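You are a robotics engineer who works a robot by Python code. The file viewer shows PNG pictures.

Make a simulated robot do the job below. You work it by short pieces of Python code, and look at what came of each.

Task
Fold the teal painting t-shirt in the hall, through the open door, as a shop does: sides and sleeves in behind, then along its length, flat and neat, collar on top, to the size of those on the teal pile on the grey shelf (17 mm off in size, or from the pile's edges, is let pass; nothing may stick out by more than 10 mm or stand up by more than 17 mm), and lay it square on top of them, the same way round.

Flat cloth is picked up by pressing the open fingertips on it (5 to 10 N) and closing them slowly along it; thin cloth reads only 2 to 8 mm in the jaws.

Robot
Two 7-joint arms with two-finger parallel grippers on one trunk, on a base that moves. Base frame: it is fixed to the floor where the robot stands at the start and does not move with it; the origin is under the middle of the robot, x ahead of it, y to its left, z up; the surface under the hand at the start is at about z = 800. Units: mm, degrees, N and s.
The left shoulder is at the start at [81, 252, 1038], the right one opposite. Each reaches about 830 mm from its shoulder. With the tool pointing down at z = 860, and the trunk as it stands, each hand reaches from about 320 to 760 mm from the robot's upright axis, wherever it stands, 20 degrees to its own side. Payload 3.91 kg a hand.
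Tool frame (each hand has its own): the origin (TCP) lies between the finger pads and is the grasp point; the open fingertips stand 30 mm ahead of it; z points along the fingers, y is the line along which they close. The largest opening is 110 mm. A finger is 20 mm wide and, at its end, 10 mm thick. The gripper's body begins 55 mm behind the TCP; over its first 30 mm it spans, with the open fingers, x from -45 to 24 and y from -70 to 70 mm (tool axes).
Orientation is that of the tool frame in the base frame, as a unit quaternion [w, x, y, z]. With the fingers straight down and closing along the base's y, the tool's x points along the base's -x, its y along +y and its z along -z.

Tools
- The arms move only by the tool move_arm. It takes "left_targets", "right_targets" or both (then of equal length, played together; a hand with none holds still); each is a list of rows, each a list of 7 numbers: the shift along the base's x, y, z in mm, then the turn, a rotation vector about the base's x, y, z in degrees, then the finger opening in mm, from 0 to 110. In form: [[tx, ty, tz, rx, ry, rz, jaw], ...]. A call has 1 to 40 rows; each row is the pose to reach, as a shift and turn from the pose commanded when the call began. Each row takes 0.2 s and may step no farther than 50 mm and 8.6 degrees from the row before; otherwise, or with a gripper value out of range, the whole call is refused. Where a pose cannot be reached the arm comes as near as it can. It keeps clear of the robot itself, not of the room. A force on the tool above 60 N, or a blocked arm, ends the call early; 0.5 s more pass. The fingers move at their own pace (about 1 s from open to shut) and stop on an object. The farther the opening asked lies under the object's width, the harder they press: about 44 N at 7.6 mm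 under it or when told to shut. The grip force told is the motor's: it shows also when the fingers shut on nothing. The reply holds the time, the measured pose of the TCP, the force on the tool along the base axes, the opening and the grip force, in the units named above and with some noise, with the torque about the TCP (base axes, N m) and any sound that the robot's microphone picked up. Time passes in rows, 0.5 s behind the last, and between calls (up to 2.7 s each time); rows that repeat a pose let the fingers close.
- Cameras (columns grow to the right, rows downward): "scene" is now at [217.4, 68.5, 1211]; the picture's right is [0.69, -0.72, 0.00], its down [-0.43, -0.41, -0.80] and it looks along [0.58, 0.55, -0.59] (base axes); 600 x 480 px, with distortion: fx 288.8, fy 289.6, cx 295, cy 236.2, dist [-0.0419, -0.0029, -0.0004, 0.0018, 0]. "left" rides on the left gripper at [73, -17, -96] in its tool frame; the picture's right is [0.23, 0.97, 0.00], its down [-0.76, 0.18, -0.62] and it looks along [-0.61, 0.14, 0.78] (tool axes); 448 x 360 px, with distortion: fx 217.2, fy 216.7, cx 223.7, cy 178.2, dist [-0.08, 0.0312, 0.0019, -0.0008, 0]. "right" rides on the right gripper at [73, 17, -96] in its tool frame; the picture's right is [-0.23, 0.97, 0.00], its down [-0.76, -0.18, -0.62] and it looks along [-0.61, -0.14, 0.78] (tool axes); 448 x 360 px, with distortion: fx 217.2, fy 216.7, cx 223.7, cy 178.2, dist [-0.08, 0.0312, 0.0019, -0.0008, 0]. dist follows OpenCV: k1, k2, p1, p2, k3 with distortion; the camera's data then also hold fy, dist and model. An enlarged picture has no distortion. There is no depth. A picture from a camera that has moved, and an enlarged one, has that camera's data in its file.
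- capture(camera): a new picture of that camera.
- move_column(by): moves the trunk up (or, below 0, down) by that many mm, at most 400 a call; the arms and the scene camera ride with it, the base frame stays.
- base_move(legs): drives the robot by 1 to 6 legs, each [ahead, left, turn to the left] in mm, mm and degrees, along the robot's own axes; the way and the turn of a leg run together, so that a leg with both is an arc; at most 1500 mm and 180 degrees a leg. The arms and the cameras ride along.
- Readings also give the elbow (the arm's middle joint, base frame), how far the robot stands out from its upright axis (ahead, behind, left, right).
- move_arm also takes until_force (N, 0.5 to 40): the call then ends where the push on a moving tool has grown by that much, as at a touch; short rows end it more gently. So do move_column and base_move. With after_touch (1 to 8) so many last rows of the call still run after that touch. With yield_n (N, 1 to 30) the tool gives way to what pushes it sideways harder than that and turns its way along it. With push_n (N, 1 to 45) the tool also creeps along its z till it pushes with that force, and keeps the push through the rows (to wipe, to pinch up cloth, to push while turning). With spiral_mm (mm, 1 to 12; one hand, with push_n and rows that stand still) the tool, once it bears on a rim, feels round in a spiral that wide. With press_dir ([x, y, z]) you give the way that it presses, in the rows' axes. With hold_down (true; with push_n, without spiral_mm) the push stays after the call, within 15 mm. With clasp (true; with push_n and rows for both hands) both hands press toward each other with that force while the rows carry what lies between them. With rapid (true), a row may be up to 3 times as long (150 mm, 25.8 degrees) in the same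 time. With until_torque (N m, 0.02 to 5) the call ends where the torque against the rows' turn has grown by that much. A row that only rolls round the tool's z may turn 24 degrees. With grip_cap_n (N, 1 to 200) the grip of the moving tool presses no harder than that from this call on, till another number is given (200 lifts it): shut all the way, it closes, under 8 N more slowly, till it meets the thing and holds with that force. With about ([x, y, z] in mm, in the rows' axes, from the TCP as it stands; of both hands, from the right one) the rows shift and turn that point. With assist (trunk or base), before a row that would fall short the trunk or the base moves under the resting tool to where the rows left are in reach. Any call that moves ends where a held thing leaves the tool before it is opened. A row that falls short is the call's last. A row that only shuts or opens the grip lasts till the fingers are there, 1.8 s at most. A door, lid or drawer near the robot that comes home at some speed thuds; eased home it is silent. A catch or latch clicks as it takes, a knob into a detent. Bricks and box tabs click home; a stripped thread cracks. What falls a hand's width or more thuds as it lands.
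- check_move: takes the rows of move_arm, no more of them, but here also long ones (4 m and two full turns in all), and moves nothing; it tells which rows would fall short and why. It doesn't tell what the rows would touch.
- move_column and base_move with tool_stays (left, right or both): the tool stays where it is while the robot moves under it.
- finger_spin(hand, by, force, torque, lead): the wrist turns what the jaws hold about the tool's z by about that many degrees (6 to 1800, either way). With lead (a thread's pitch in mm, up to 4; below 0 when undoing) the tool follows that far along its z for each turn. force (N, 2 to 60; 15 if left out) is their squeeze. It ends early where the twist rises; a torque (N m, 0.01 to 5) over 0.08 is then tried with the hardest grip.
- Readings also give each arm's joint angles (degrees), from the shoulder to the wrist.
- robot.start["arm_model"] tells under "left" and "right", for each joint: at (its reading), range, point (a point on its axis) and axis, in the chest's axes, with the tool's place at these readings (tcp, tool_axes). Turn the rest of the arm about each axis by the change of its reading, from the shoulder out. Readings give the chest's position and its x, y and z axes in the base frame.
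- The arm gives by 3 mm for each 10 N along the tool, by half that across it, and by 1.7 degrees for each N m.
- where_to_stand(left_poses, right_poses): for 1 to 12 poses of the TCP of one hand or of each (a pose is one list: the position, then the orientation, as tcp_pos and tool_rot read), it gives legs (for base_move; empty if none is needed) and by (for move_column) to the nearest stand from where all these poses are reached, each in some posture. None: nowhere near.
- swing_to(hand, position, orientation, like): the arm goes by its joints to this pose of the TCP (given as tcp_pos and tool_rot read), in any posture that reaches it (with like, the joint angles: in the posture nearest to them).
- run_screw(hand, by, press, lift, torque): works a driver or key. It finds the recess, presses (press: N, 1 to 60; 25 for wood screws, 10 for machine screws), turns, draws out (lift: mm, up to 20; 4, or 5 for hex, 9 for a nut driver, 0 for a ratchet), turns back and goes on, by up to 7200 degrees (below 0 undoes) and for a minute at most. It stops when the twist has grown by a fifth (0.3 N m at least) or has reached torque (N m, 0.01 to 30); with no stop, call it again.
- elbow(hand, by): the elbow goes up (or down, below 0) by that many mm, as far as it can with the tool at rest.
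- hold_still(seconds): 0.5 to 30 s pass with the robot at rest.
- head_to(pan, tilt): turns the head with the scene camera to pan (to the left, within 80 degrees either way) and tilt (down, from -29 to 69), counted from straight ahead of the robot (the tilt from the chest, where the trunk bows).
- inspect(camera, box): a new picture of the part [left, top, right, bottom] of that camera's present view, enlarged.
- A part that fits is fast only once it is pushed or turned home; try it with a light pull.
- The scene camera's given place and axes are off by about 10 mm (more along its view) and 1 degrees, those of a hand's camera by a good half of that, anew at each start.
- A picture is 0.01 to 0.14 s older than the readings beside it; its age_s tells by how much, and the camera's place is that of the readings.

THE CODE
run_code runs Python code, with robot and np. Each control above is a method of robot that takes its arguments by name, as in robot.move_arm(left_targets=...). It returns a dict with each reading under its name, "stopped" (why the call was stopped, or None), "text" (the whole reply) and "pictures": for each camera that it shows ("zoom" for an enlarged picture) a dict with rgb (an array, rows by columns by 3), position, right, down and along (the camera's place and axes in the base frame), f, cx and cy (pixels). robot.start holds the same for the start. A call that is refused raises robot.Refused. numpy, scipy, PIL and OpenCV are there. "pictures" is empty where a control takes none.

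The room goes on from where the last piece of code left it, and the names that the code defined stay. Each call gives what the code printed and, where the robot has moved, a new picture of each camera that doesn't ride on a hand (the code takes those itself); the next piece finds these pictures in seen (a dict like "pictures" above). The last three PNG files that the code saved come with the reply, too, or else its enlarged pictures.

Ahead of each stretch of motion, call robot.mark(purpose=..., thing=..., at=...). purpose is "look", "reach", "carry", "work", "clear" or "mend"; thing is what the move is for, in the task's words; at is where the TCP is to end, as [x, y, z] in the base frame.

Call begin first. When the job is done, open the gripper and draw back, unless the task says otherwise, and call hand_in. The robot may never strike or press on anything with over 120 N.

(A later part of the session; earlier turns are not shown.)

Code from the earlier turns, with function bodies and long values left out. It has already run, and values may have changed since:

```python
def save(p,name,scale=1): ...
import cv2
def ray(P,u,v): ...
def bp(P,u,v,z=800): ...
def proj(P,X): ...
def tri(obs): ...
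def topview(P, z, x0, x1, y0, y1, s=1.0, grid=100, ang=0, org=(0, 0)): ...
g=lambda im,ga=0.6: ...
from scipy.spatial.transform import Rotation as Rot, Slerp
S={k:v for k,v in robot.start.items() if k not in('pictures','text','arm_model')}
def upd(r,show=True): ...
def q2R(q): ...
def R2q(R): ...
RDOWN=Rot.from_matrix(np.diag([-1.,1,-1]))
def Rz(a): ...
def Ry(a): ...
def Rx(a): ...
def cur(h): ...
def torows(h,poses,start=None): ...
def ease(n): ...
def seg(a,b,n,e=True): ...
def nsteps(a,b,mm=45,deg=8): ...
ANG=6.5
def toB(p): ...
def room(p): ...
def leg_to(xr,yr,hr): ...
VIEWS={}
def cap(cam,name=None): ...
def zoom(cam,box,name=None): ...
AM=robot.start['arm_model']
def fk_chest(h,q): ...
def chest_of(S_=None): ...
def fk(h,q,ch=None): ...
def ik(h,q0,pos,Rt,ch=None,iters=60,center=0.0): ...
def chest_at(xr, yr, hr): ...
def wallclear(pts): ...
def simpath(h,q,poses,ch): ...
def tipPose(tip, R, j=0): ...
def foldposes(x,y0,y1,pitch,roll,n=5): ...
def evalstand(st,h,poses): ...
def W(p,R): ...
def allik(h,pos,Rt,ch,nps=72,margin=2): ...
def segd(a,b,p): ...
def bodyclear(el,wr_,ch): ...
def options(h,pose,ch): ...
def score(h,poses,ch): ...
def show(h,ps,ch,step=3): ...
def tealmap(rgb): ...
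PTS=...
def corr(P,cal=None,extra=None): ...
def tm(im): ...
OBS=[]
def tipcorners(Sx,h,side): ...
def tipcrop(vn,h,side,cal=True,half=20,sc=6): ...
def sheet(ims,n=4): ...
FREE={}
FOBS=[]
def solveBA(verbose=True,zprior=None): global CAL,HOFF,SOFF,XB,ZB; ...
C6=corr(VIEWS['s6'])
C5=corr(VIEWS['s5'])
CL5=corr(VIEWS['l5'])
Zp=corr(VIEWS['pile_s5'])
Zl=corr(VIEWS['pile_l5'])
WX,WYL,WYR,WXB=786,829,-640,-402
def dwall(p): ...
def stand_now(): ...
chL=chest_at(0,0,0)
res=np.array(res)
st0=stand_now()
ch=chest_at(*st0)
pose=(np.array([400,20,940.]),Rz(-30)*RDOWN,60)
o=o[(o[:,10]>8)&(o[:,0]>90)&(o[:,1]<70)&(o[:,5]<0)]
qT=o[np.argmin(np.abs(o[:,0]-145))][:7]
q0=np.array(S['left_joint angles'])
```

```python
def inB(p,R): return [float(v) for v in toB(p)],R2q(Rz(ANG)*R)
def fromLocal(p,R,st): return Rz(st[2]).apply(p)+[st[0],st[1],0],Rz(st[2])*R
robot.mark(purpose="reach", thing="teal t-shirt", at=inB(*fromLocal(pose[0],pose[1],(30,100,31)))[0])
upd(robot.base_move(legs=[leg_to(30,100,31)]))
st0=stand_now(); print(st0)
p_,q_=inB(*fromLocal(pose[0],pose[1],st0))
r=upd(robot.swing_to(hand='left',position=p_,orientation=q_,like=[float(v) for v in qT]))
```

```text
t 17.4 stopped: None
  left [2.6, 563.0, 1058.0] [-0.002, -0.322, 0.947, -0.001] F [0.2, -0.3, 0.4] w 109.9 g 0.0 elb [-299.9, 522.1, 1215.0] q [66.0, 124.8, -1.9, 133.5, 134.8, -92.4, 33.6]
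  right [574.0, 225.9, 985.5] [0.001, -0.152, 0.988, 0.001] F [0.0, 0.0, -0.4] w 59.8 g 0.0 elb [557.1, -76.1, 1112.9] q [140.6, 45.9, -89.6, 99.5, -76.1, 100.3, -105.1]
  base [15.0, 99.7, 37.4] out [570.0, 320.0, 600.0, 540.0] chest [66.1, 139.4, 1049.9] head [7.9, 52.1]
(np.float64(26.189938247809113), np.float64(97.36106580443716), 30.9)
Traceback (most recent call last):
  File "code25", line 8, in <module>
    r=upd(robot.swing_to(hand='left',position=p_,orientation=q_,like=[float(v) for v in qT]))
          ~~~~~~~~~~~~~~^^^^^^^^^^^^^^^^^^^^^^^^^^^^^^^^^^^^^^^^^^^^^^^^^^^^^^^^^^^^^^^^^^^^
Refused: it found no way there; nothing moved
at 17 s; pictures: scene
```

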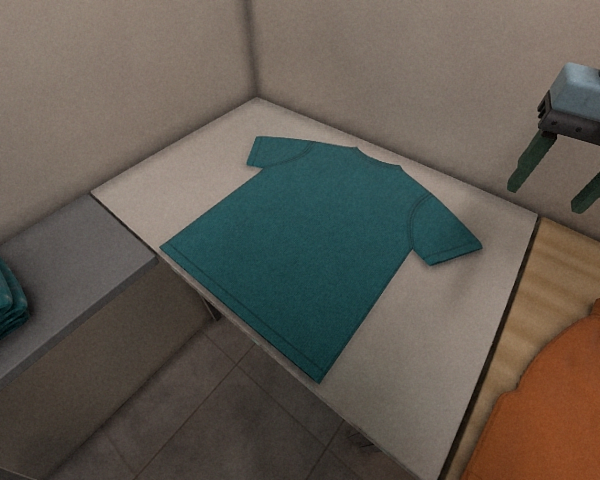

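```python
P7=cap('scene','s7'); P7['stand']=2
def chk(h,poses):
    return robot.check_move(**{h+'_targets':torows(h,[(toB(p),Rz(ANG)*R,j) for p,R,j in poses])})['text']
for loc,yaw in(([400,20,940],-30),([400,120,960],-30),([450,250,980],-20),([500,330,1000],0)):
    p,R=fromLocal(np.array(loc,float),Rz(yaw)*RDOWN,st0); print(loc,chk('left',[(p,R,60)]))
print(p_,q_,qT)
```

```text
[400, 20, 940] left hand would fall short: row 1 (row 1: joint 2 at its end (1 is at the shoulder); short by 92.0 mm and 7.0 degrees; another posture of the arm reaches the last pose; with assist the robot looks for a place from which the rows are in reach)
[400, 120, 960] every row is in reach
[450, 250, 980] every row is in reach
[500, 330, 1000] every row is in reach
[320.6183314197015, 358.53862830002294, 940.0] [0.0, -0.06453230825295794, 0.997915618272179, 0.0] [145.6  18.1 -96.3 112.5 109.7 -83.   62. ]
at 17 s; pictures: scene
```

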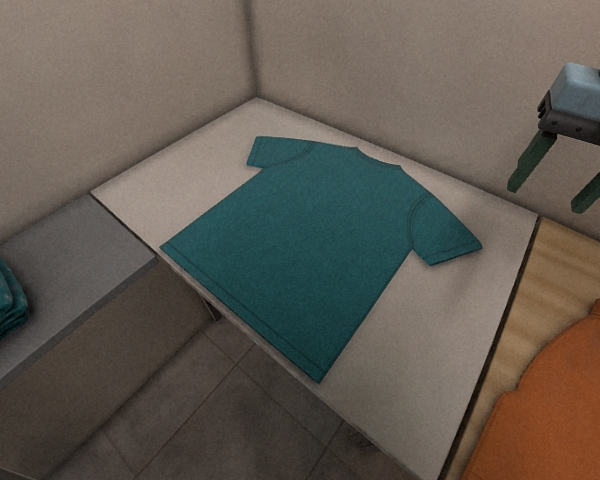

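```python
ch=chest_at(*st0); q0=np.array(S['left_joint angles'])
def pathclear(h,q0,q1,ch):
    m=1e9
    for t in np.linspace(0,1,21):
        p,R,pts,_=fk(h,q0+(q1-q0)*t,ch); m=min(m,(dwall(np.array([p,pts[3],pts[5]]))-[80,72,62]).min())
    return m
done=False
for loc,yaw,q1 in(([420,40,950],-30,132),([440,100,960],-25,135),([440,160,980],-20,135),([430,240,1000],-15,130),([400,320,1020],-10,130)):
    o=allik('left',np.array(loc,float),Rz(yaw)*RDOWN,chL); o=o[(o[:,10]>5)&(o[:,0]>90)&(o[:,1]<85)&(o[:,5]<0)]
    if not len(o): continue
    qT=o[np.argmin(np.abs(o[:,0]-q1))][:7]; c_=pathclear('left',q0,qT,ch); print(loc,qT,c_)
    if c_<30: continue
    p_,q_=inB(*fromLocal(np.array(loc,float),Rz(yaw)*RDOWN,st0))
    try:
        robot.mark(purpose="reach", thing="teal t-shirt", at=p_)
        upd(robot.swing_to(hand='left',position=p_,orientation=q_,like=[float(v) for v in qT])); done=True; break
    except robot.Refused as e: print('refused',e)
```

```text
[420, 40, 950] [132.   21.  -81.1 110.7 101.6 -98.2  61.1] 70.4060592703745
refused it found no way there; nothing moved
[440, 100, 960] [135.1  30.9 -83.4 112.3 103.9 -97.6  57.9] 69.16866017427844
t 21.6 stopped: None
  left [303.7, 446.7, 960.0] [-0.002, -0.109, 0.994, 0.0] F [-0.2, 0.3, 0.1] w 109.9 g 0.2 elb [73.9, 645.1, 1093.9] q [133.1, 30.6, -81.2, 112.6, 103.2, -99.4, 58.8]
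  right [574.1, 226.3, 985.1] [0.0, -0.152, 0.988, 0.0] F [0.2, -0.1, -0.1] w 59.8 g 0.1 elb [557.1, -76.1, 1112.9] q [140.6, 45.9, -89.7, 99.5, -76.2, 100.2, -105.1]
  base [14.9, 99.4, 37.4] out [570.0, 320.0, 460.0, 540.0] chest [66.1, 139.7, 1050.2] head [7.9, 52.1]
at 22 s; pictures: scene
```

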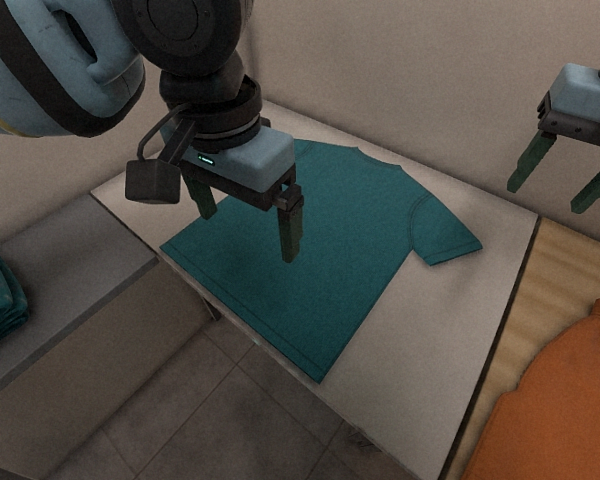

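```python
P8=cap('scene','s8'); P8['stand']=2; PL8=cap('left','l8'); PL8['stand']=2; PR8=cap('right','r8'); PR8['stand']=2
def viaStand(poses,st):
    # the same poses relative to the robot, as if it stood at st
    s0=stand_now(); out=[]
    for p,R,j in poses:
        pl=Rz(-st[2]).apply(np.array(p)-[st[0],st[1],0]); out.append((*fromLocal(pl,Rz(-st[2])*R,s0),j))
    return out
def fp(x,y0,y1,pitch,roll,n=5): return [(p+[0,0,17],R,30) for p,R,j in foldposes(x,y0,y1,pitch,roll,n)]
for st in((0,200,33),(0,180,38),(20,200,38),(-10,220,32),(20,220,45)):
    L=viaStand(fp(315,272,402,0,30),st); Rr=viaStand(fp(615,195,485,25,30),st)
    def rowsB(h,poses): return torows(h,[(toB(p),Rz(ANG)*R,j) for p,R,j in poses])
    print(st,robot.check_move(left_targets=rowsB('left',L),right_targets=rowsB('right',Rr))['text'])
    L=viaStand(fp(315,583,450,0,30),st); Rr=viaStand(fp(610,662,372,35,30),st)
    print('   leftfold',robot.check_move(left_targets=rowsB('left',L),right_targets=rowsB('right',Rr))['text'])
```

```text
(0, 200, 33) every row is in reach
   leftfold right hand would fall short: row 1, 2 (row 1: the arm would meet the robot's body; short by 74.0 mm and 6.0 degrees; another posture of the arm reaches the last pose; with assist the robot looks for a place from which the rows are in reach)
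(0, 180, 38) every row is in reach
   leftfold right hand would fall short: row 1, 2 (row 1: the arm is stretched; short by 58.0 mm and 6.0 degrees; another posture of the arm reaches the last pose; with assist the robot looks for a place from which the rows are in reach)
(20, 200, 38) every row is in reach
   leftfold right hand would fall short: row 1 (row 1: the arm would meet the robot's body; short by 30.0 mm and 3.0 degrees; another posture of the arm reaches the last pose; with assist the robot looks for a place from which the rows are in reach)
(-10, 220, 32) every row is in reach
   leftfold right hand would fall short: row 1, 2 (row 1: the arm would meet the robot's body; short by 62.0 mm and 6.0 degrees; another posture of the arm reaches the last pose; with assist the robot looks for a place from which the rows are in reach)
(20, 220, 45) left hand would fall short: row 1, 2 (row 1: the arm would meet the robot's body; short by 42.0 mm and 2.0 degrees; another posture of the arm reaches the last pose; with assist the robot looks for a place from which the rows are in reach)
   leftfold every row is in reach
at 22 s; pictures: scene
```

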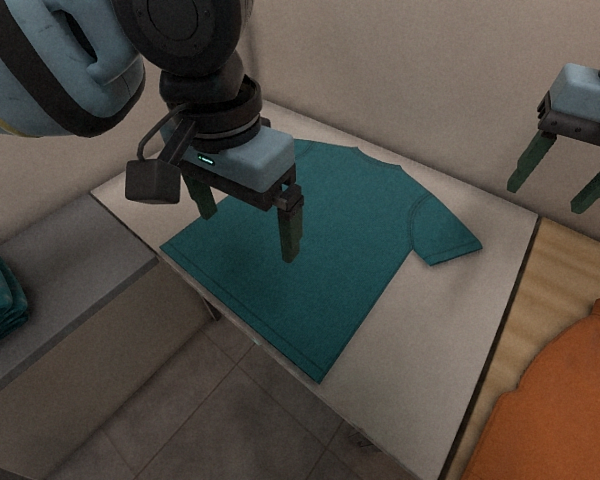

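```python
def curR(h):
    p,R=cur(h); return (room(p),Rz(-ANG)*R,S[h+'_width'])
def rowsB(h,poses): return torows(h,[(toB(p),Rz(ANG)*R,j) for p,R,j in poses])
def predict(h,poses,st=None,q=None,verbose=True):
    if st is None:
        c,C=chest_of(); ch=(room(c),Rz(-ANG).as_matrix()@C)
    else: ch=chest_at(*st)
    o=simpath(h,q if q is not None else S[h+'_joint angles'],poses,ch); lo,hi=np.array(AM[h]['range']).T
    wc=min((dwall(k[3][[3,4,5]])-[72,72,62]).min() for k in o); jm=min(np.minimum(k[0]-lo,hi-k[0]).min() for k in o)
    if verbose: print(h,'err',round(max(k[1] for k in o),1),'wall',round(wc),'jointmargin',round(jm),'q',np.round(o[-1][0]),'elbow',np.round(o[-1][3][3]))
    return o,wc,jm
st0=stand_now(); a=curR('left'); b=(*fromLocal(np.array([410,10,935.]),Rz(-32)*RDOWN,st0),50)
ps=seg(a,b,4); o,_,_=predict('left',ps); el=Rz(-st0[2]).apply(o[-1][3][3]-[st0[0],st0[1],0])
print([ (hd,round(dwall(Rz(hd).apply(el)+[35,100,0])[0]-72), round(dwall(Rz(hd).apply([520,-240,0])+[35,100,0])[0]-80)) for hd in(50,65,80,88,95)])
print(robot.check_move(left_targets=rowsB('left',ps))['text'])
robot.mark(purpose="reach", thing="teal t-shirt", at=list(map(float,toB(b[0]))))
upd(robot.move_arm(left_targets=rowsB('left',ps)))
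el=Rz(-st0[2]).apply(room(S['left_elbow'])-[st0[0],st0[1],0])
assert dwall(Rz(87).apply(el)+[35,100,0])[0]-72>35
robot.mark(purpose="look", thing="the open door and the teal pile", at=list(map(float,toB(fromLocal(np.array([410,10,935.]),RDOWN,(35,100,86))[0]))))
upd(robot.base_move(legs=[leg_to(35,100,86)]))
print(stand_now())
PL9=cap('left','l9'); PR9=cap('right','r9'); P9=cap('scene','s9')
for P in(PL9,PR9,P9): P['stand']=3
save(np.hstack([PL9['rgb'],PR9['rgb']]),'z2.png',1.5); save(P9,'z1.png',1.5)
```

```text
left err 0.0 wall 134 jointmargin 16 q [132.  16. -83. 110. 100. -96.  63.] elbow [ 212.  577. 1089.]
[(50, 143, 153), (65, 155, 234), (80, 124, 179), (88, 63, 138), (95, 14, 110)]
every row is in reach
t 22.9 stopped: None
  left [334.3, 355.1, 935.3] [0.0, -0.046, 0.999, 0.0] F [-0.4, 0.5, -0.3] w 50.0 g 0.2 elb [147.1, 596.9, 1085.1] q [131.0, 15.8, -82.4, 109.9, 100.0, -96.5, 63.0]
  right [574.0, 226.3, 985.3] [0.001, -0.152, 0.988, 0.0] F [0.2, -0.1, -0.2] w 59.8 g 0.1 elb [557.1, -76.1, 1112.9] q [140.6, 45.8, -89.7, 99.5, -76.2, 100.2, -105.1]
  base [14.9, 99.4, 37.4] out [570.0, 320.0, 370.0, 540.0] chest [66.1, 139.7, 1050.2] head [7.9, 52.1]
  >> left joints allow a turn about the tool's z of: [230.0, -110.0]
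t 25.7 stopped: None
  left [4.1, 513.4, 935.4] [0.001, -0.497, 0.868, 0.0] F [-0.2, 0.0, 0.0] w 50.0 g 0.1 elb [-302.0, 502.2, 1085.0] q [130.9, 15.9, -82.4, 109.9, 100.0, -96.4, 63.0]
  right [249.3, 631.7, 985.2] [0.001, -0.586, 0.811, 0.0] F [-0.1, -0.1, -0.2] w 59.8 g 0.1 elb [484.2, 441.9, 1113.0] q [140.6, 45.9, -89.7, 99.5, -76.2, 100.3, -105.1]
  base [20.6, 108.5, 91.7] out [570.0, 320.0, 380.0, 540.0] chest [21.9, 169.4, 1050.2] head [7.9, 52.1]
(np.float64(32.750128920755586), np.float64(105.47056013729086), 85.2)
at 26 s; pictures: scene, z2.png, z1.png
```

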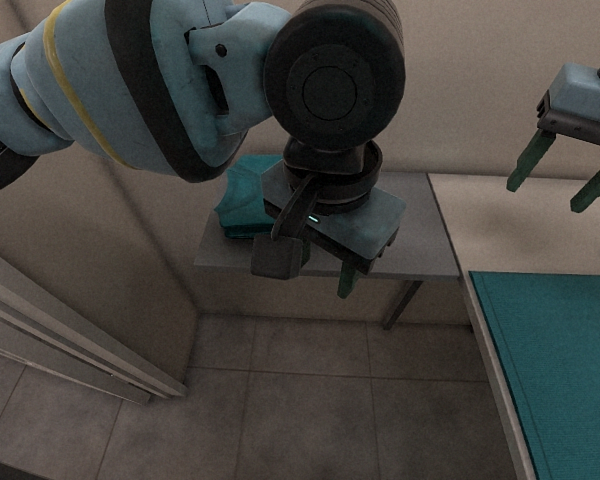

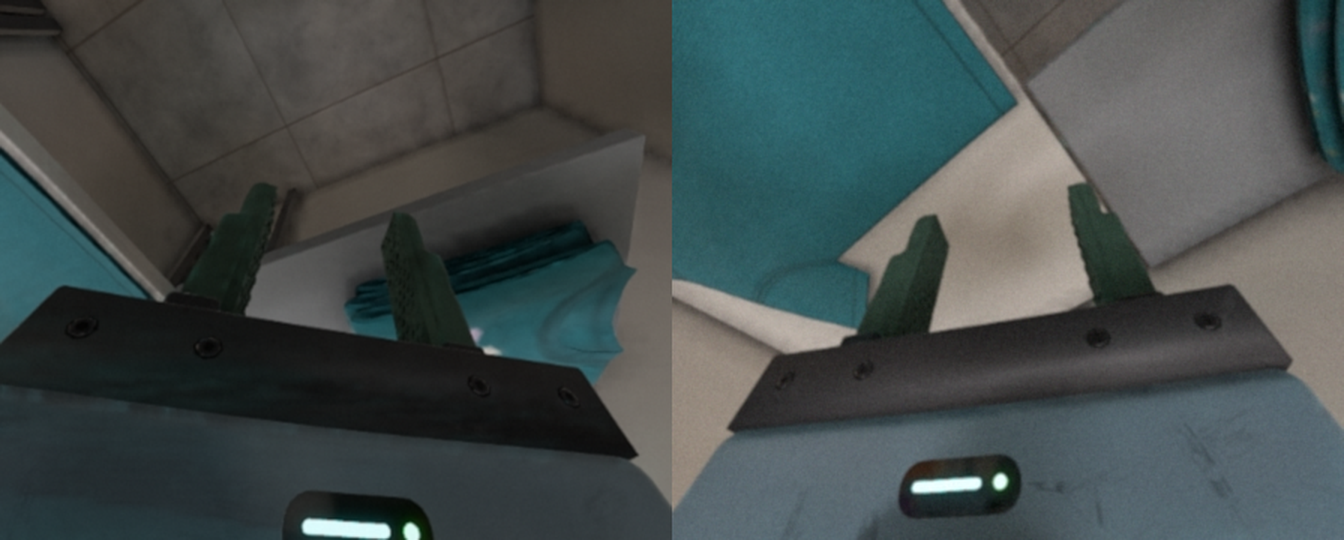

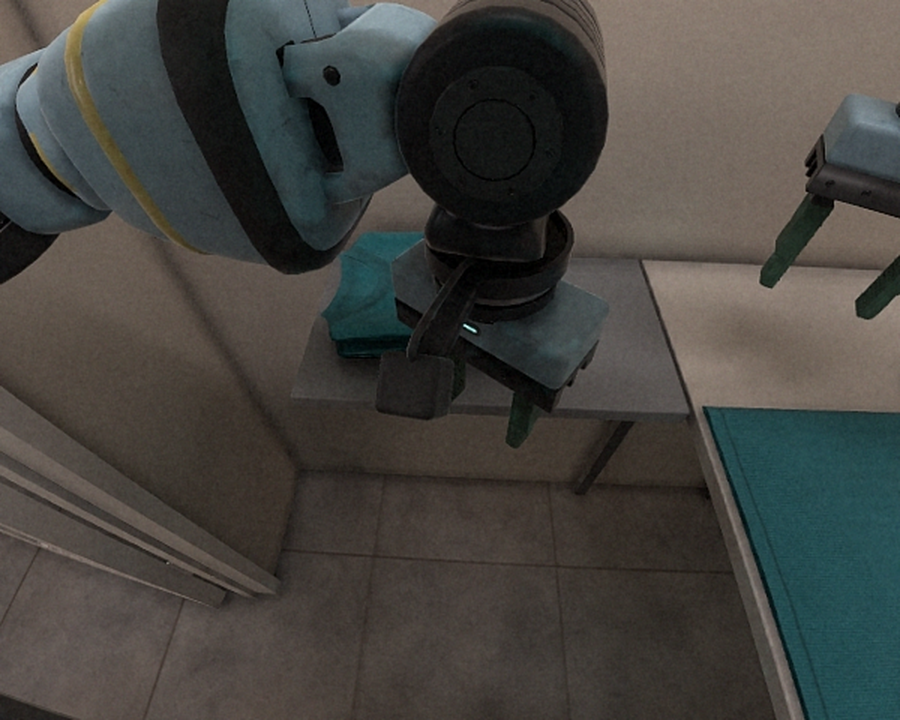

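```python
Zq=zoom('scene',[185,145,305,275],'pile_s9'); Zq['stand']=3; save(g(Zq['rgb'],0.7),'z2.png',1.5)
Zq=zoom('left',[220,80,448,265],'pile_l9'); Zq['stand']=3; save(g(Zq['rgb'],0.7),'z3.png',2)
robot.mark(purpose="look", thing="the open door", at=S['left_tcp_pos'])
upd(robot.head_to(pan=80,tilt=15))
P10=cap('scene','s10'); P10['stand']=3; save(g(P10['rgb'],0.8),'z1.png',2)
```

```text
t 27.6 stopped: None
  left [3.9, 513.3, 935.5] [0.001, -0.497, 0.868, 0.0] F [-0.1, 0.0, 0.0] w 50.0 g 0.1 elb [-302.0, 502.2, 1085.0] q [130.9, 15.9, -82.4, 109.9, 100.0, -96.4, 63.0]
  right [249.1, 631.7, 985.3] [0.001, -0.586, 0.811, 0.0] F [0.1, 0.0, 0.0] w 59.8 g 0.1 elb [484.2, 441.9, 1113.0] q [140.6, 45.9, -89.7, 99.5, -76.2, 100.2, -105.1]
  base [20.6, 108.5, 91.7] out [570.0, 320.0, 380.0, 540.0] chest [21.8, 169.3, 1050.2] head [79.9, 15.0]
at 28 s; pictures: scene, z2.png, z3.png, z1.png
```

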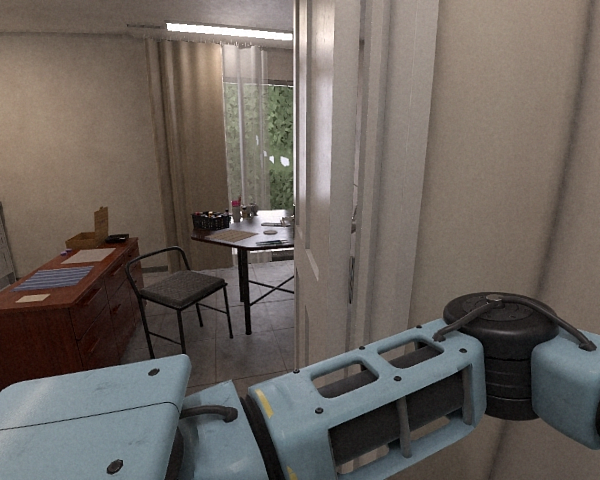

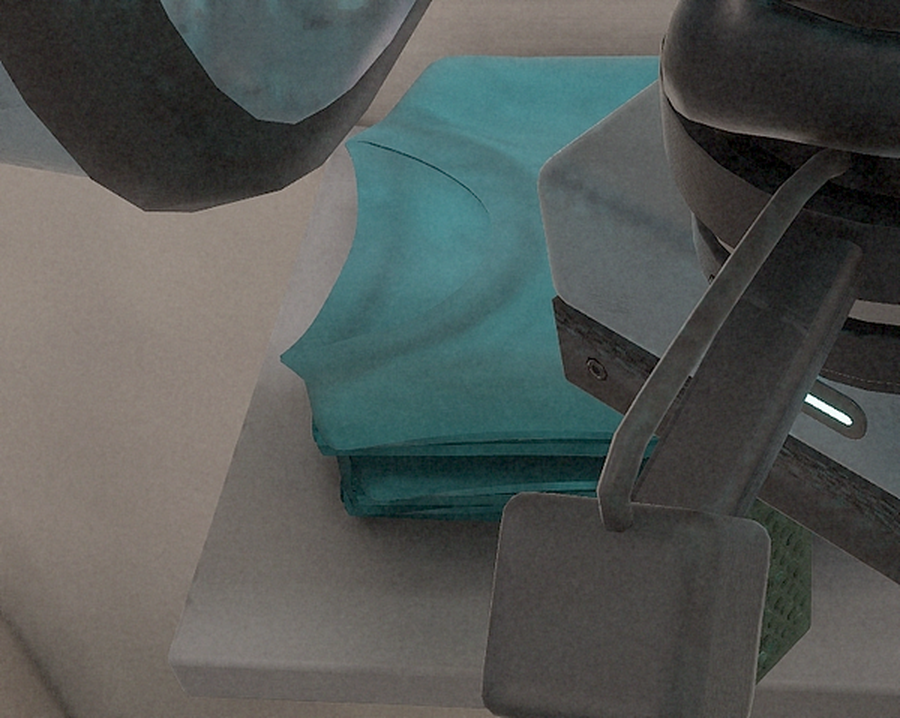

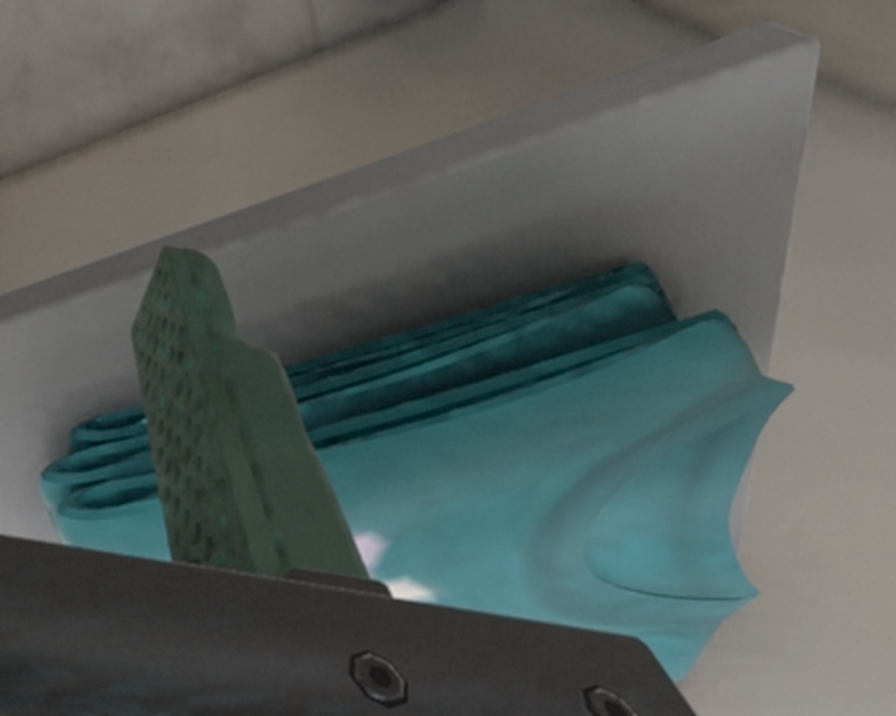

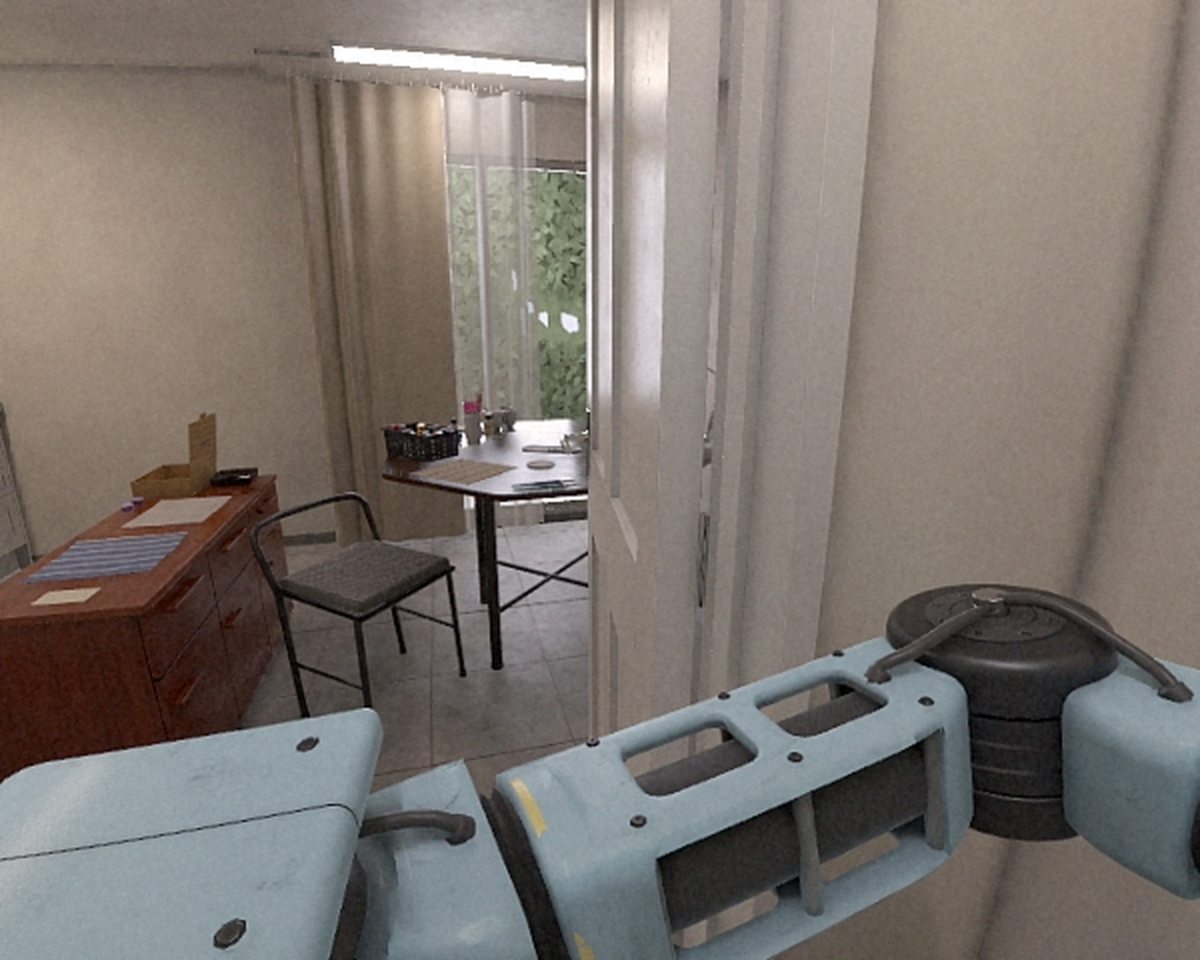

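```python
FREE.update(colW=toB([-116,763,843]),colR_=toB([-116,660,843]),pet1=toB([-10,714,850]),pet3=toB([5,675,851]),pet5=toB([33,779,849]))
FOBS[:]=[('pile_s5','colW',np.array([107,92.])),('pile_l5','colW',np.array([411,50.])),('pile_s9','colW',np.array([345,145])/1.5),('pile_l9','colW',np.array([758,594])/2),
('pile_s9','colR_',np.array([280,358])/1.5),('pile_l9','colR_',np.array([794,386])/2),
('pile_s5','pet1',np.array([234,177.])),('pile_l5','pet1',np.array([224,127.])),('pile_s5','pet3',np.array([230,232.])),('pile_l5','pet3',np.array([175,101.])),('pile_s5','pet5',np.array([340,124.])),('pile_l5','pet5',np.array([214,232.]))]
def match(vn,pl,ref='s6'):
    P=VIEWS[vn]; Pc=corr(P); Rf=corr(VIEWS[ref])
    for pn in pl.split():
        x,y,z=room(XB[pn]); uv0=[o[2] for o in OBS if o[0]==ref and o[1]==pn][0]; x,y,_=room(bp(Rf,*uv0,z))
        T=tm(topview(Rf,z,x-12,x+12,y-12,y+12,2,0,ANG)); I=tm(topview(Pc,z,x-28,x+28,y-28,y+28,2,0,ANG))
        m=cv2.matchTemplate(I,T,cv2.TM_CCOEFF_NORMED); i,j=np.unravel_index(m.argmax(),m.shape); xx=x+28-i/2-12; yy=y+28-j/2-12
        print(vn,pn,round(xx-x,1),round(yy-y,1),round(float(m.max()),2),end=' | ')
        if m.max()>0.95: OBS.append((vn,pn,proj(Pc,toB([xx,yy,z]))[0]))
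    print()
def setposts():
    for vn,P in VIEWS.items():
        if 'stand' in P: P['post']={h:h+str(np.round(np.array(P['S'][h+'_joint angles'])/6).astype(int)[[0,1,3]].tolist()) for h in('left','right')}
setposts()
match('s7',' '.join(PTS)); match('s9','hemL'); match('r9','hemL pitL slvL2'); match('r8','slvR1 slvR2 pitR colR'); match('l8','hemL hemR pitR slvR2')
solveBA()
for n,vn,u,v,z in(('shoulder room','pile_s9',325/1.5,452/1.5,842),('shoulder wall','pile_s9',440/1.5,57/1.5,845),('wall edge','pile_s9',650/1.5,57/1.5,845),('room edge','pile_s9',600/1.5,445/1.5,842),('bottom corner','pile_s9',348/1.5,515/1.5,798),('shelf corner','pile_s9',172/1.5,662/1.5,796)): print(n,room(bp(corr(VIEWS[vn]),u,v,z)))
```

```text
s7 hemL 0.0 -0.5 0.99 | s7 hemR 0.5 0.5 0.99 | s7 slvR1 0.0 0.5 0.99 | s7 slvR2 0.5 0.0 1.0 | s7 pitR 0.0 0.5 1.0 | s7 colR -0.5 0.0 0.99 | s7 colL -0.5 -0.5 0.99 | s7 slvL1 -1.0 0.0 0.99 | s7 slvL2 0.5 0.5 1.0 | s7 pitL 0.0 0.0 0.99 | 
s9 hemL -0.5 -1.5 0.99 | 
r9 hemL 2.0 -2.5 1.0 | r9 pitL -0.5 -1.5 1.0 | r9 slvL2 0.0 -3.5 0.99 | 
r8 slvR1 -0.5 0.5 1.0 | r8 slvR2 0.0 0.0 1.0 | r8 pitR 0.5 -1.5 0.99 | r8 colR -2.0 -2.5 0.99 | 
l8 hemL 3.5 10.5 1.0 | l8 hemR 1.5 -11.5 1.0 | l8 pitR 9.5 16.0 0.58 | l8 slvR2 -16.0 -15.0 0.7 | 
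rms 0.4109960464593826 z 802.7404034737676 +- 1.8873889300968205
{'scene': [1.48, -11.3, 4.09, 0.23, -0.62, 0.03], 'left': [1.56, 3.42, 2.11, 0.25, -0.35, -0.45], 'right': [0.24, 0.76, -5.98, -0.55, 0.32, 0.35]}
{'left[11, 21, 22]': array([ 0.9, -1.2,  3. ,  0.1, -0.2, -0.2]), 'left[22, 3, 18]': array([-0.4, -0.6, -3.4, -0.4, -0.1,  0.2]), 'left[22, 5, 19]': array([ -0.7,   2.9, -11.7,   0.2,   0.1,   0.1]), 'right[23, 8, 17]': array([-2.1, -0.1,  3.5, -0. , -0.1, -0.1]), 'right[25, 2, 18]': array([-0.1,  0.4,  0.2,  0.1,  0. ,  0. ])} {0: array([ 0.4, -0.2, -0. ]), 1: array([-0.,  0., -0.]), 2: array([ 0., -0., -0.]), 3: array([-0.2, -0.6,  0. ])}
hemL [299.2 593.3 801.9]
hemR [300.8 258.9 802.8]
slvR1 [638.8 168.9 802.7]
slvR2 [548.7 223.9 802.5]
pitR [561.8 260.3 802.4]
colR [748.9 375.7 802.9]
colL [747.4 481.9 802.8]
slvL1 [632.8 688.9 803. ]
slvL2 [544.7 631.8 804.2]
pitL [560.3 594.6 802.3]
colW [-110.3  755.8  850.5]
colR_ [-111.3  660.3  846.9]
pet1 [ -6.4 708.7 856.8]
pet3 [  8.3 671.  858.1]
pet5 [ 36.  771.4 857. ]
[('l0', 'hemL', [2.3, 0.2])]
shoulder room [-92.3 628.4 842. ]
shoulder wall [-90.1 810.8 845. ]
wall edge [-14.9 814.4 845. ]
room edge [-13.3 635.2 842. ]
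bottom corner [-96.7 639.3 798. ]
shelf corner [-138.   583.7  796. ]
at 28 s; pictures: none, as the robot has not moved
```

```python
def overlay(P,pts,sc=2,ga=0.8,col=(255,0,0)):
    im=cv2.resize(g(P['rgb'],ga),None,fx=sc,fy=sc,interpolation=cv2.INTER_CUBIC)
    for uv in proj(corr(P),pts):
        if abs(uv[0])<3000: cv2.circle(im,(int((uv[0]+.5)*sc),int((uv[1]+.5)*sc)),3,col,1)
    return im
pts=np.array([XB[n] for n in PTS])
save(overlay(VIEWS['l8'],np.vstack([pts,tipcorners(VIEWS['l8']['S'],'left',1),tipcorners(VIEWS['l8']['S'],'left',-1)])),'z1.png')
save(overlay(VIEWS['s8'],np.vstack([pts,tipcorners(VIEWS['s8']['S'],'left',1),tipcorners(VIEWS['s8']['S'],'left',-1),tipcorners(VIEWS['s8']['S'],'right',1)])),'z2.png')
print([o for o in OBS if o[0]=='l8'], VIEWS['l8']['position'],VIEWS['l8']['age_s'])
```

```text
[('l8', 'hemL', array([384.9, 105.3])), ('l8', 'hemR', array([ 68.8, -25.7]))] [ 235.6  415.4 1055.4] 0.031
at 28 s; pictures: z1.png, z2.png
```

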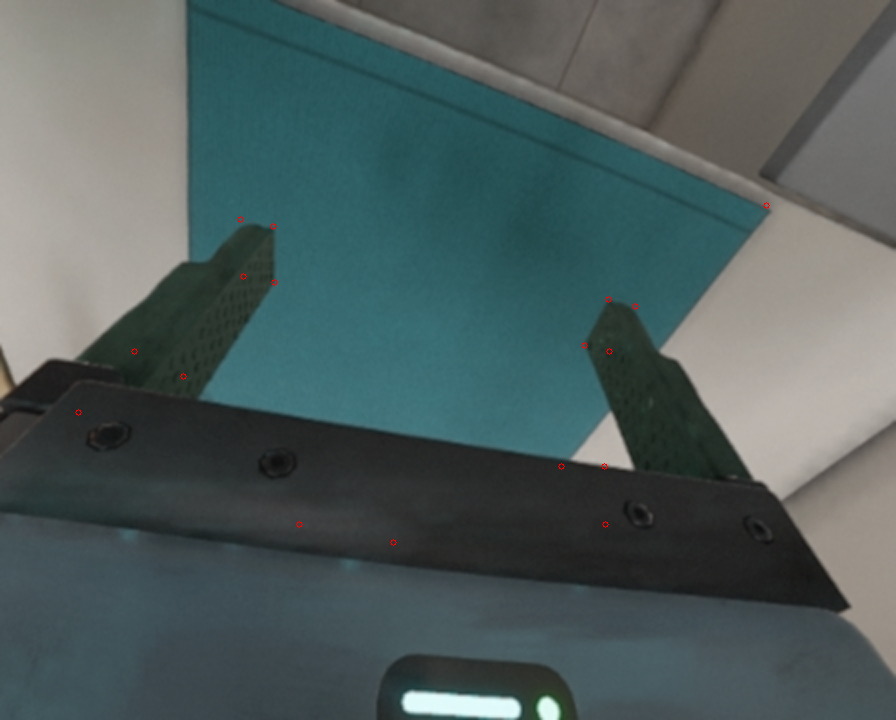

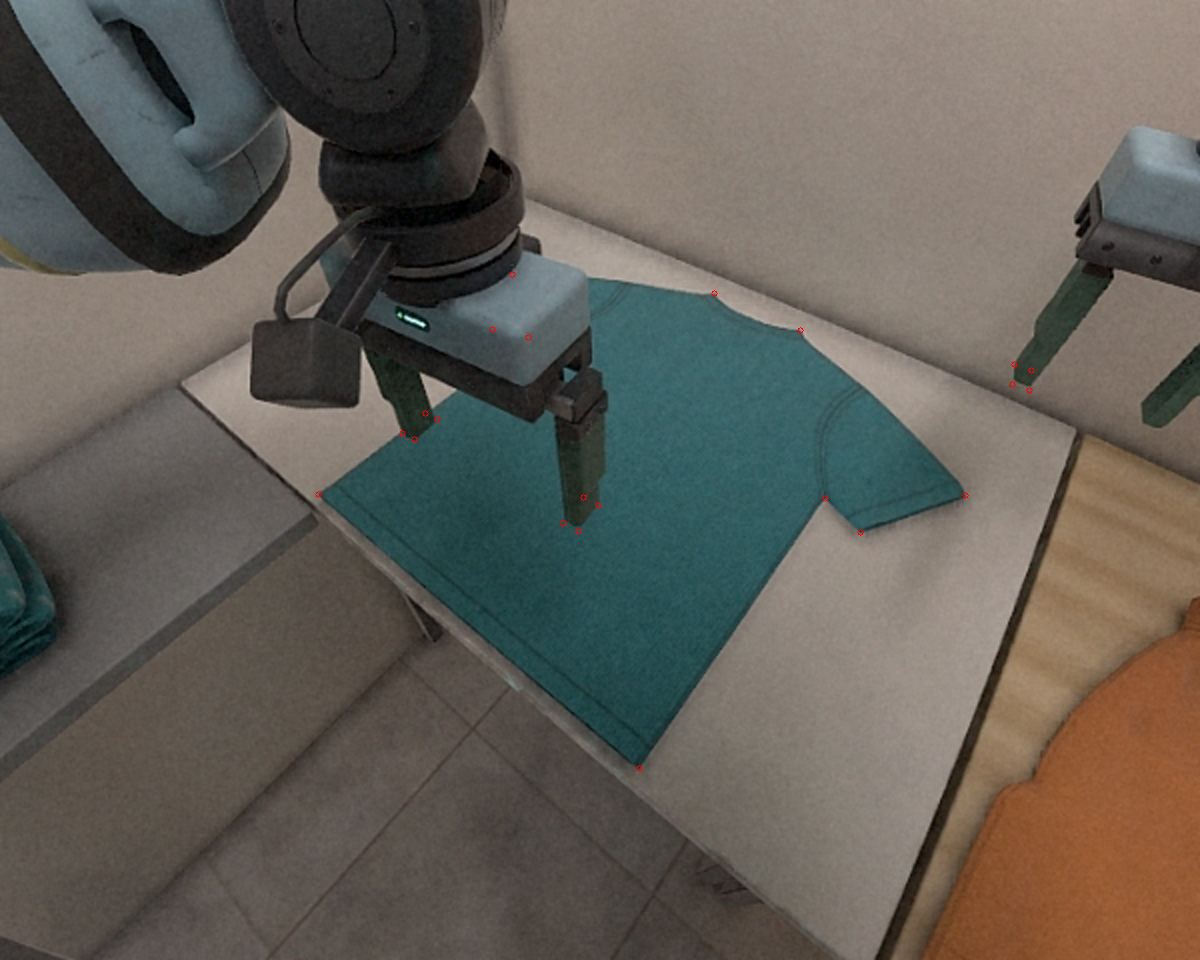

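```python
OBS[:]=[o for o in OBS if not(o[0]=='l8' and o[1]=='hemR')]
solveBA()
ZT=799.0
def rollR(roll,pitch=0,yaw=0): return Rz(yaw)*Rx(roll)*Ry(-pitch)*RDOWN   # roll<0: fingers point to -y; pitch>0: fingers point to +x
def arc(x,y0,y1,zend,roll,pitch0=0,pitch1=0,n=10,hf=0.85,j=0,x1=None,z0=None):
    out=[]; c=(y0+y1)/2; r_=(y1-y0)/2; z0=ZT if z0 is None else z0
    for t in np.r_[0,ease(n)]:
        R=rollR(-np.sign(r_)*roll*t,pitch0+(pitch1-pitch0)*t)
        out.append(tipPose([x if x1 is None else x+(x1-x)*t,c-r_*np.cos(np.pi*t),z0+(zend-z0)*t+abs(r_)*hf*np.sin(np.pi*t)],R,j))
    return out
for st in((10,200,36),(20,200,38),(20,210,36),(0,215,34),(30,220,34)):
    L=arc(316,292,382,ZT+16,38,n=5,j=30); Rr=arc(620,213,460,ZT+16,38,0,10,n=5,j=30)
    print(st,robot.check_move(left_targets=rowsB('left',viaStand(L,st)),right_targets=rowsB('right',viaStand(Rr,st)))['text'])
    for h,ps in(('left',L),('right',Rr)):
        p,R,_,_=fk(h,S[h+'_joint angles'],chest_at(*st)); predict(h,seg((p,Rot.from_matrix(R),0),ps[0],5)+ps,st)
```

```text
rms 0.388702323841203 z 801.6792630161309 +- 1.84321414995611
{'scene': [1.36, -10.92, 4.6, 0.22, -0.62, 0.03], 'left': [1.99, 4.07, 1.28, 0.43, -0.51, -0.51], 'right': [0.25, 0.72, -5.85, -0.56, 0.32, 0.35]}
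{'left[11, 21, 22]': array([ 0.8, -0.8,  2.2,  0.2, -0.3, -0.2]), 'left[22, 3, 18]': array([-0.3, -0.6, -3.5, -0.4, -0.1,  0.2]), 'left[22, 5, 19]': array([-0.6, -2.1, -1.6, -0.3,  0. ,  0. ]), 'right[23, 8, 17]': array([-2.1, -0. ,  2.9, -0. , -0.1, -0.1]), 'right[25, 2, 18]': array([-0.3,  0.4,  0. ,  0. ,  0. ,  0. ])} {0: array([0.5, 0.1, 0. ]), 1: array([-0.,  0., -0.]), 2: array([ 0. ,  0.1, -0. ]), 3: array([-0.1, -0.8,  0. ])}
hemL [299.  593.7 800.9]
hemR [300.8 259.1 801.5]
slvR1 [639.  168.8 801.7]
slvR2 [548.8 223.9 801.6]
pitR [562.  260.3 801.4]
colR [749.3 375.9 801.8]
colL [747.8 482.1 801.7]
slvL1 [633.1 689.3 802. ]
slvL2 [545.  632.2 803.1]
pitL [560.5 595.  801.2]
colW [-110.6  756.   849.7]
colR_ [-111.2  659.6  847.2]
pet1 [ -6.6 709.  856.1]
pet3 [  8.1 671.2 857.4]
pet5 [ 35.9 771.7 856.3]
[]
(10, 200, 36) right hand would fall short: row 6 (row 6: the arm is stretched; short by 37.0 mm and 4.0 degrees; no clear posture reaches the last pose from here; it does with the base 100.0 mm ahead and 0.0 to the left; it does with the tool turned by [14.0, 26.0, 4.0] degrees about the base axes; with assist the robot looks for a place from which the rows are in reach)
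left err 0.0 wall 32 jointmargin 17 q [105.  27. -78. 114. 101. -71.  46.] elbow [ 92. 725. 944.]
right err 13.9 wall 104 jointmargin 1 q [ 120.  -19. -113.    3.  -98.  109. -129.] elbow [ 387.  331. 1006.]
(20, 200, 38) right hand would fall short: row 6 (row 6: the arm is stretched; short by 11.0 mm and 1.0 degrees; the last pose is in reach with the trunk moved by -50.0 mm; with assist the robot looks for a place from which the rows are in reach)
left err 0.0 wall 34 jointmargin 15 q [105.  26. -78. 114. 101. -72.  46.] elbow [ 90. 723. 942.]
right err 1.8 wall 104 jointmargin 2 q [ 121.  -14. -112.   12.  -97.  111. -124.] elbow [ 418.  330. 1012.]
(20, 210, 36) right hand would fall short: row 6 (row 6: the arm is stretched; short by 12.0 mm and 1.0 degrees; the last pose is in reach with the trunk moved by -50.0 mm; with assist the robot looks for a place from which the rows are in reach)
left err 0.1 wall 22 jointmargin 15 q [104.  27. -78. 117. 100. -70.  49.] elbow [101. 735. 943.]
right err 2.8 wall 104 jointmargin 2 q [ 121.  -15. -112.   14.  -97.  111. -123.] elbow [ 420.  328. 1015.]
(0, 215, 34) right hand would fall short: row 6 (row 6: the arm is stretched; short by 47.0 mm and 6.0 degrees; no clear posture reaches the last pose from here; it does with the base 100.0 mm ahead and 0.0 to the left; it does with the tool turned by [13.0, 27.0, 4.0] degrees about the base axes; with assist the robot looks for a place from which the rows are in reach)
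left err 0.0 wall 22 jointmargin 15 q [105.  27. -78. 114. 100. -70.  49.] elbow [102. 735. 944.]
right err 16.2 wall 104 jointmargin 4 q [ 122.  -15. -112.   16.  -98.  110. -124.] elbow [ 406.  318. 1019.]
(30, 220, 34) right hand would fall short: row 6 (row 6: the arm would meet the robot's body; short by 8.0 mm and 1.0 degrees; the last pose is in reach with the trunk moved by -50.0 mm; with assist the robot looks for a place from which the rows are in reach)
left err 0.1 wall 8 jointmargin 16 q [104.  29. -79. 121.  99. -69.  52.] elbow [117. 749. 943.]
right err 0.3 wall 104 jointmargin 2 q [ 122.  -15. -112.   19.  -96.  112. -120.] elbow [ 435.  324. 1020.]
at 28 s; pictures: scene
```

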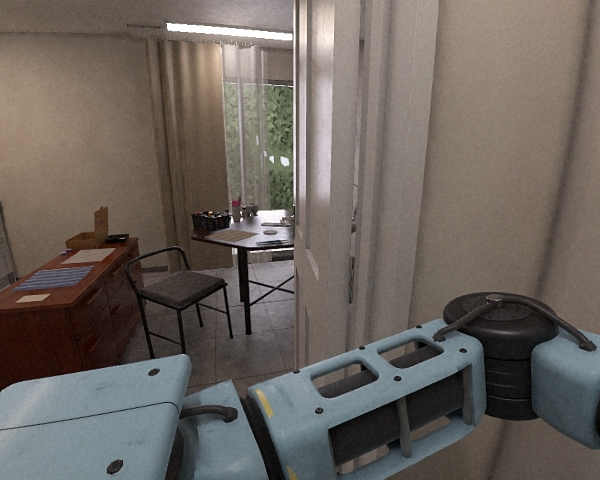

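```python
def dbox(p,lo,hi): return np.linalg.norm(np.maximum(np.maximum(np.array(lo)-p,p-np.array(hi)),0),axis=-1)
def dfurn(p):
    p=np.atleast_2d(p); return np.min([dbox(p,[-120,625,790],[110,830,860]),dbox(p,[-140,583,770],[290,830,800]),dbox(p,[288,-640,770],[790,830,815])],0)
def armpts(pts): return np.array([pts[3]+(pts[5]-pts[3])*t for t in(0,.25,.5,.75,1)]+[(pts[1]+pts[3])/2])
RAD=np.array([72,70,78,72,62,60])
def predict(h,poses,st=None,q=None,verbose=True):
    if st is None:
        c,C=chest_of(); ch=(room(c),Rz(-ANG).as_matrix()@C)
    else: ch=chest_at(*st)
    o=simpath(h,q if q is not None else S[h+'_joint angles'],poses,ch); lo,hi=np.array(AM[h]['range']).T
    wc=min((dwall(armpts(k[3]))-RAD).min() for k in o); fc=min((dfurn(armpts(k[3]))-RAD).min() for k in o); jm=min(np.minimum(k[0]-lo,hi-k[0]).min() for k in o)
    if verbose: print(' ',h,'err',round(max(k[1] for k in o),1),'wall',round(wc),'furn',round(fc),'jm',round(jm),'q',np.round(o[-1][0]),'elbow',np.round(o[-1][3][3]))
    return o,min(wc,fc),jm
def swivel(h,q,dz,ch):
    p,R,pts,_=fk(h,q,ch); o=allik(h,p,Rot.from_matrix(R),ch,nps=360)
    o=o[(np.sign(o[:,5])==np.sign(q[5]))&(np.abs(o[:,:3]-np.array(q)[:3]).max(1)<70)]
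    return o[np.argmin(np.abs(o[:,9]-pts[3][2]-dz))][:7]
for st in((30,180,40),(40,170,40),(30,190,38),(50,180,38)):
    L=arc(316,292,382,ZT+18,35,n=5,j=30); Rr=arc(620,213,460,ZT+18,35,0,18,n=5,j=30)
    print(st,robot.check_move(left_targets=rowsB('left',viaStand(L,st)),right_targets=rowsB('right',viaStand(Rr,st)))['text'])
    for h,ps,dz in(('left',L,0),('left',L,70),('right',Rr,0)):
        ch=chest_at(*st); q=swivel(h,S[h+'_joint angles'],dz,ch); p,R,_,_=fk(h,q,ch); predict(h,seg((p,Rot.from_matrix(R),0),ps[0],5)+ps,st,q)
```

```text
(30, 180, 40) every row is in reach
  left err 0.0 wall 50 furn 22 jm 17 q [107.  26. -79. 114. 102. -74.  45.] elbow [ 84. 707. 954.]
  left err 0.1 wall 41 furn 87 jm 15 q [120.  26. -94. 114. 111. -61.  41.] elbow [  89.  716. 1019.]
  right err 0.2 wall 104 furn 111 jm 4 q [ 125.   -3. -110.   40.  -98.  109. -106.] elbow [ 478.  285. 1040.]
(40, 170, 40) every row is in reach
  left err 0.0 wall 53 furn 23 jm 19 q [107.  28. -79. 116. 103. -74.  44.] elbow [ 81. 704. 955.]
  left err 0.1 wall 44 furn 89 jm 17 q [121.  29. -94. 116. 111. -62.  40.] elbow [  86.  713. 1021.]
  right err 0.2 wall 104 furn 111 jm 4 q [ 125.   -5. -110.   38.  -97.  110. -107.] elbow [ 476.  285. 1038.]
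(30, 190, 38) every row is in reach
  left err 0.0 wall 37 furn 22 jm 17 q [107.  27. -79. 117. 101. -73.  48.] elbow [ 95. 720. 954.]
  left err 0.1 wall 29 furn 89 jm 15 q [121.  28. -94. 117. 110. -60.  44.] elbow [ 101.  728. 1021.]
  right err 0.2 wall 104 furn 111 jm 4 q [ 126.   -4. -110.   40.  -98.  109. -107.] elbow [ 474.  286. 1040.]
(50, 180, 38) every row is in reach
  left err 0.0 wall 37 furn 24 jm 20 q [107.  31. -79. 121. 101. -72.  48.] elbow [ 95. 720. 956.]
  left err 0.1 wall 28 furn 92 jm 18 q [121.  32. -95. 121. 110. -59.  44.] elbow [ 101.  729. 1024.]
  right err 0.2 wall 104 furn 111 jm 4 q [ 126.   -6. -110.   41.  -97.  110. -105.] elbow [ 486.  283. 1041.]
at 28 s; pictures: scene
```

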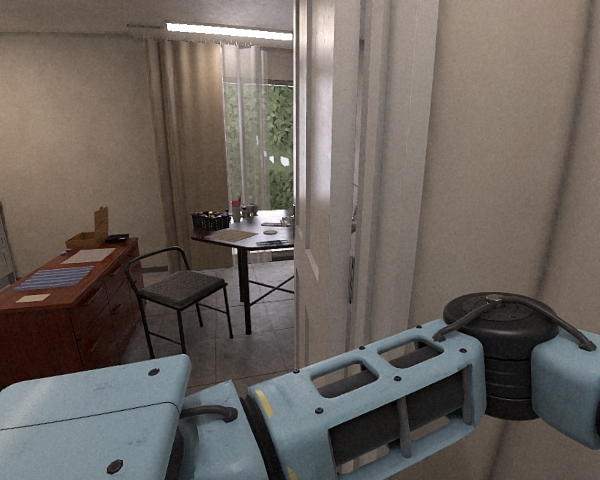

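```python
robot.mark(purpose="reach", thing="teal t-shirt", at=list(map(float,toB([316,283,860]))))
upd(robot.base_move(legs=[leg_to(32,175,39.5)]),False)
upd(robot.head_to(pan=-8,tilt=52),False)
upd(robot.elbow(hand='left',by=60))
print(stand_now()); STAND=4
_cap=cap
def cap(cam,name=None):
    P=_cap(cam,name); P['stand']=STAND; return P
_zoom=zoom
def zoom(cam,box,name=None):
    P=_zoom(cam,box,name); P['stand']=STAND; return P
P11=cap('scene','s11'); PL11=cap('left','l11'); PR11=cap('right','r11')
save(np.hstack([overlay(PL11,pts),overlay(PR11,pts)]),'z2.png'); save(overlay(P11,pts),'z1.png')
```

```text
t 33.2 stopped: None
  left [293.9, 475.7, 935.6] [-0.001, -0.124, 0.992, -0.001] F [0.0, -0.2, 0.1] w 50.0 g 0.2 elb [61.0, 678.1, 1139.9] q [141.6, 16.3, -93.6, 109.8, 107.0, -85.7, 60.4]
  right [550.0, 383.3, 985.2] [0.001, -0.227, 0.974, 0.0] F [0.1, -0.1, -0.2] w 59.8 g 0.0 elb [579.0, 82.0, 1114.0] q [140.5, 45.9, -89.7, 99.5, -76.2, 100.1, -105.1]
  base [17.7, 177.3, 46.0] out [570.0, 320.0, 370.0, 540.0] chest [61.1, 221.3, 1050.8] head [-8.1, 52.1]
(np.float64(37.65715164652546), np.float64(174.156593127767), 39.5)
at 33 s; pictures: scene, z2.png, z1.png
```

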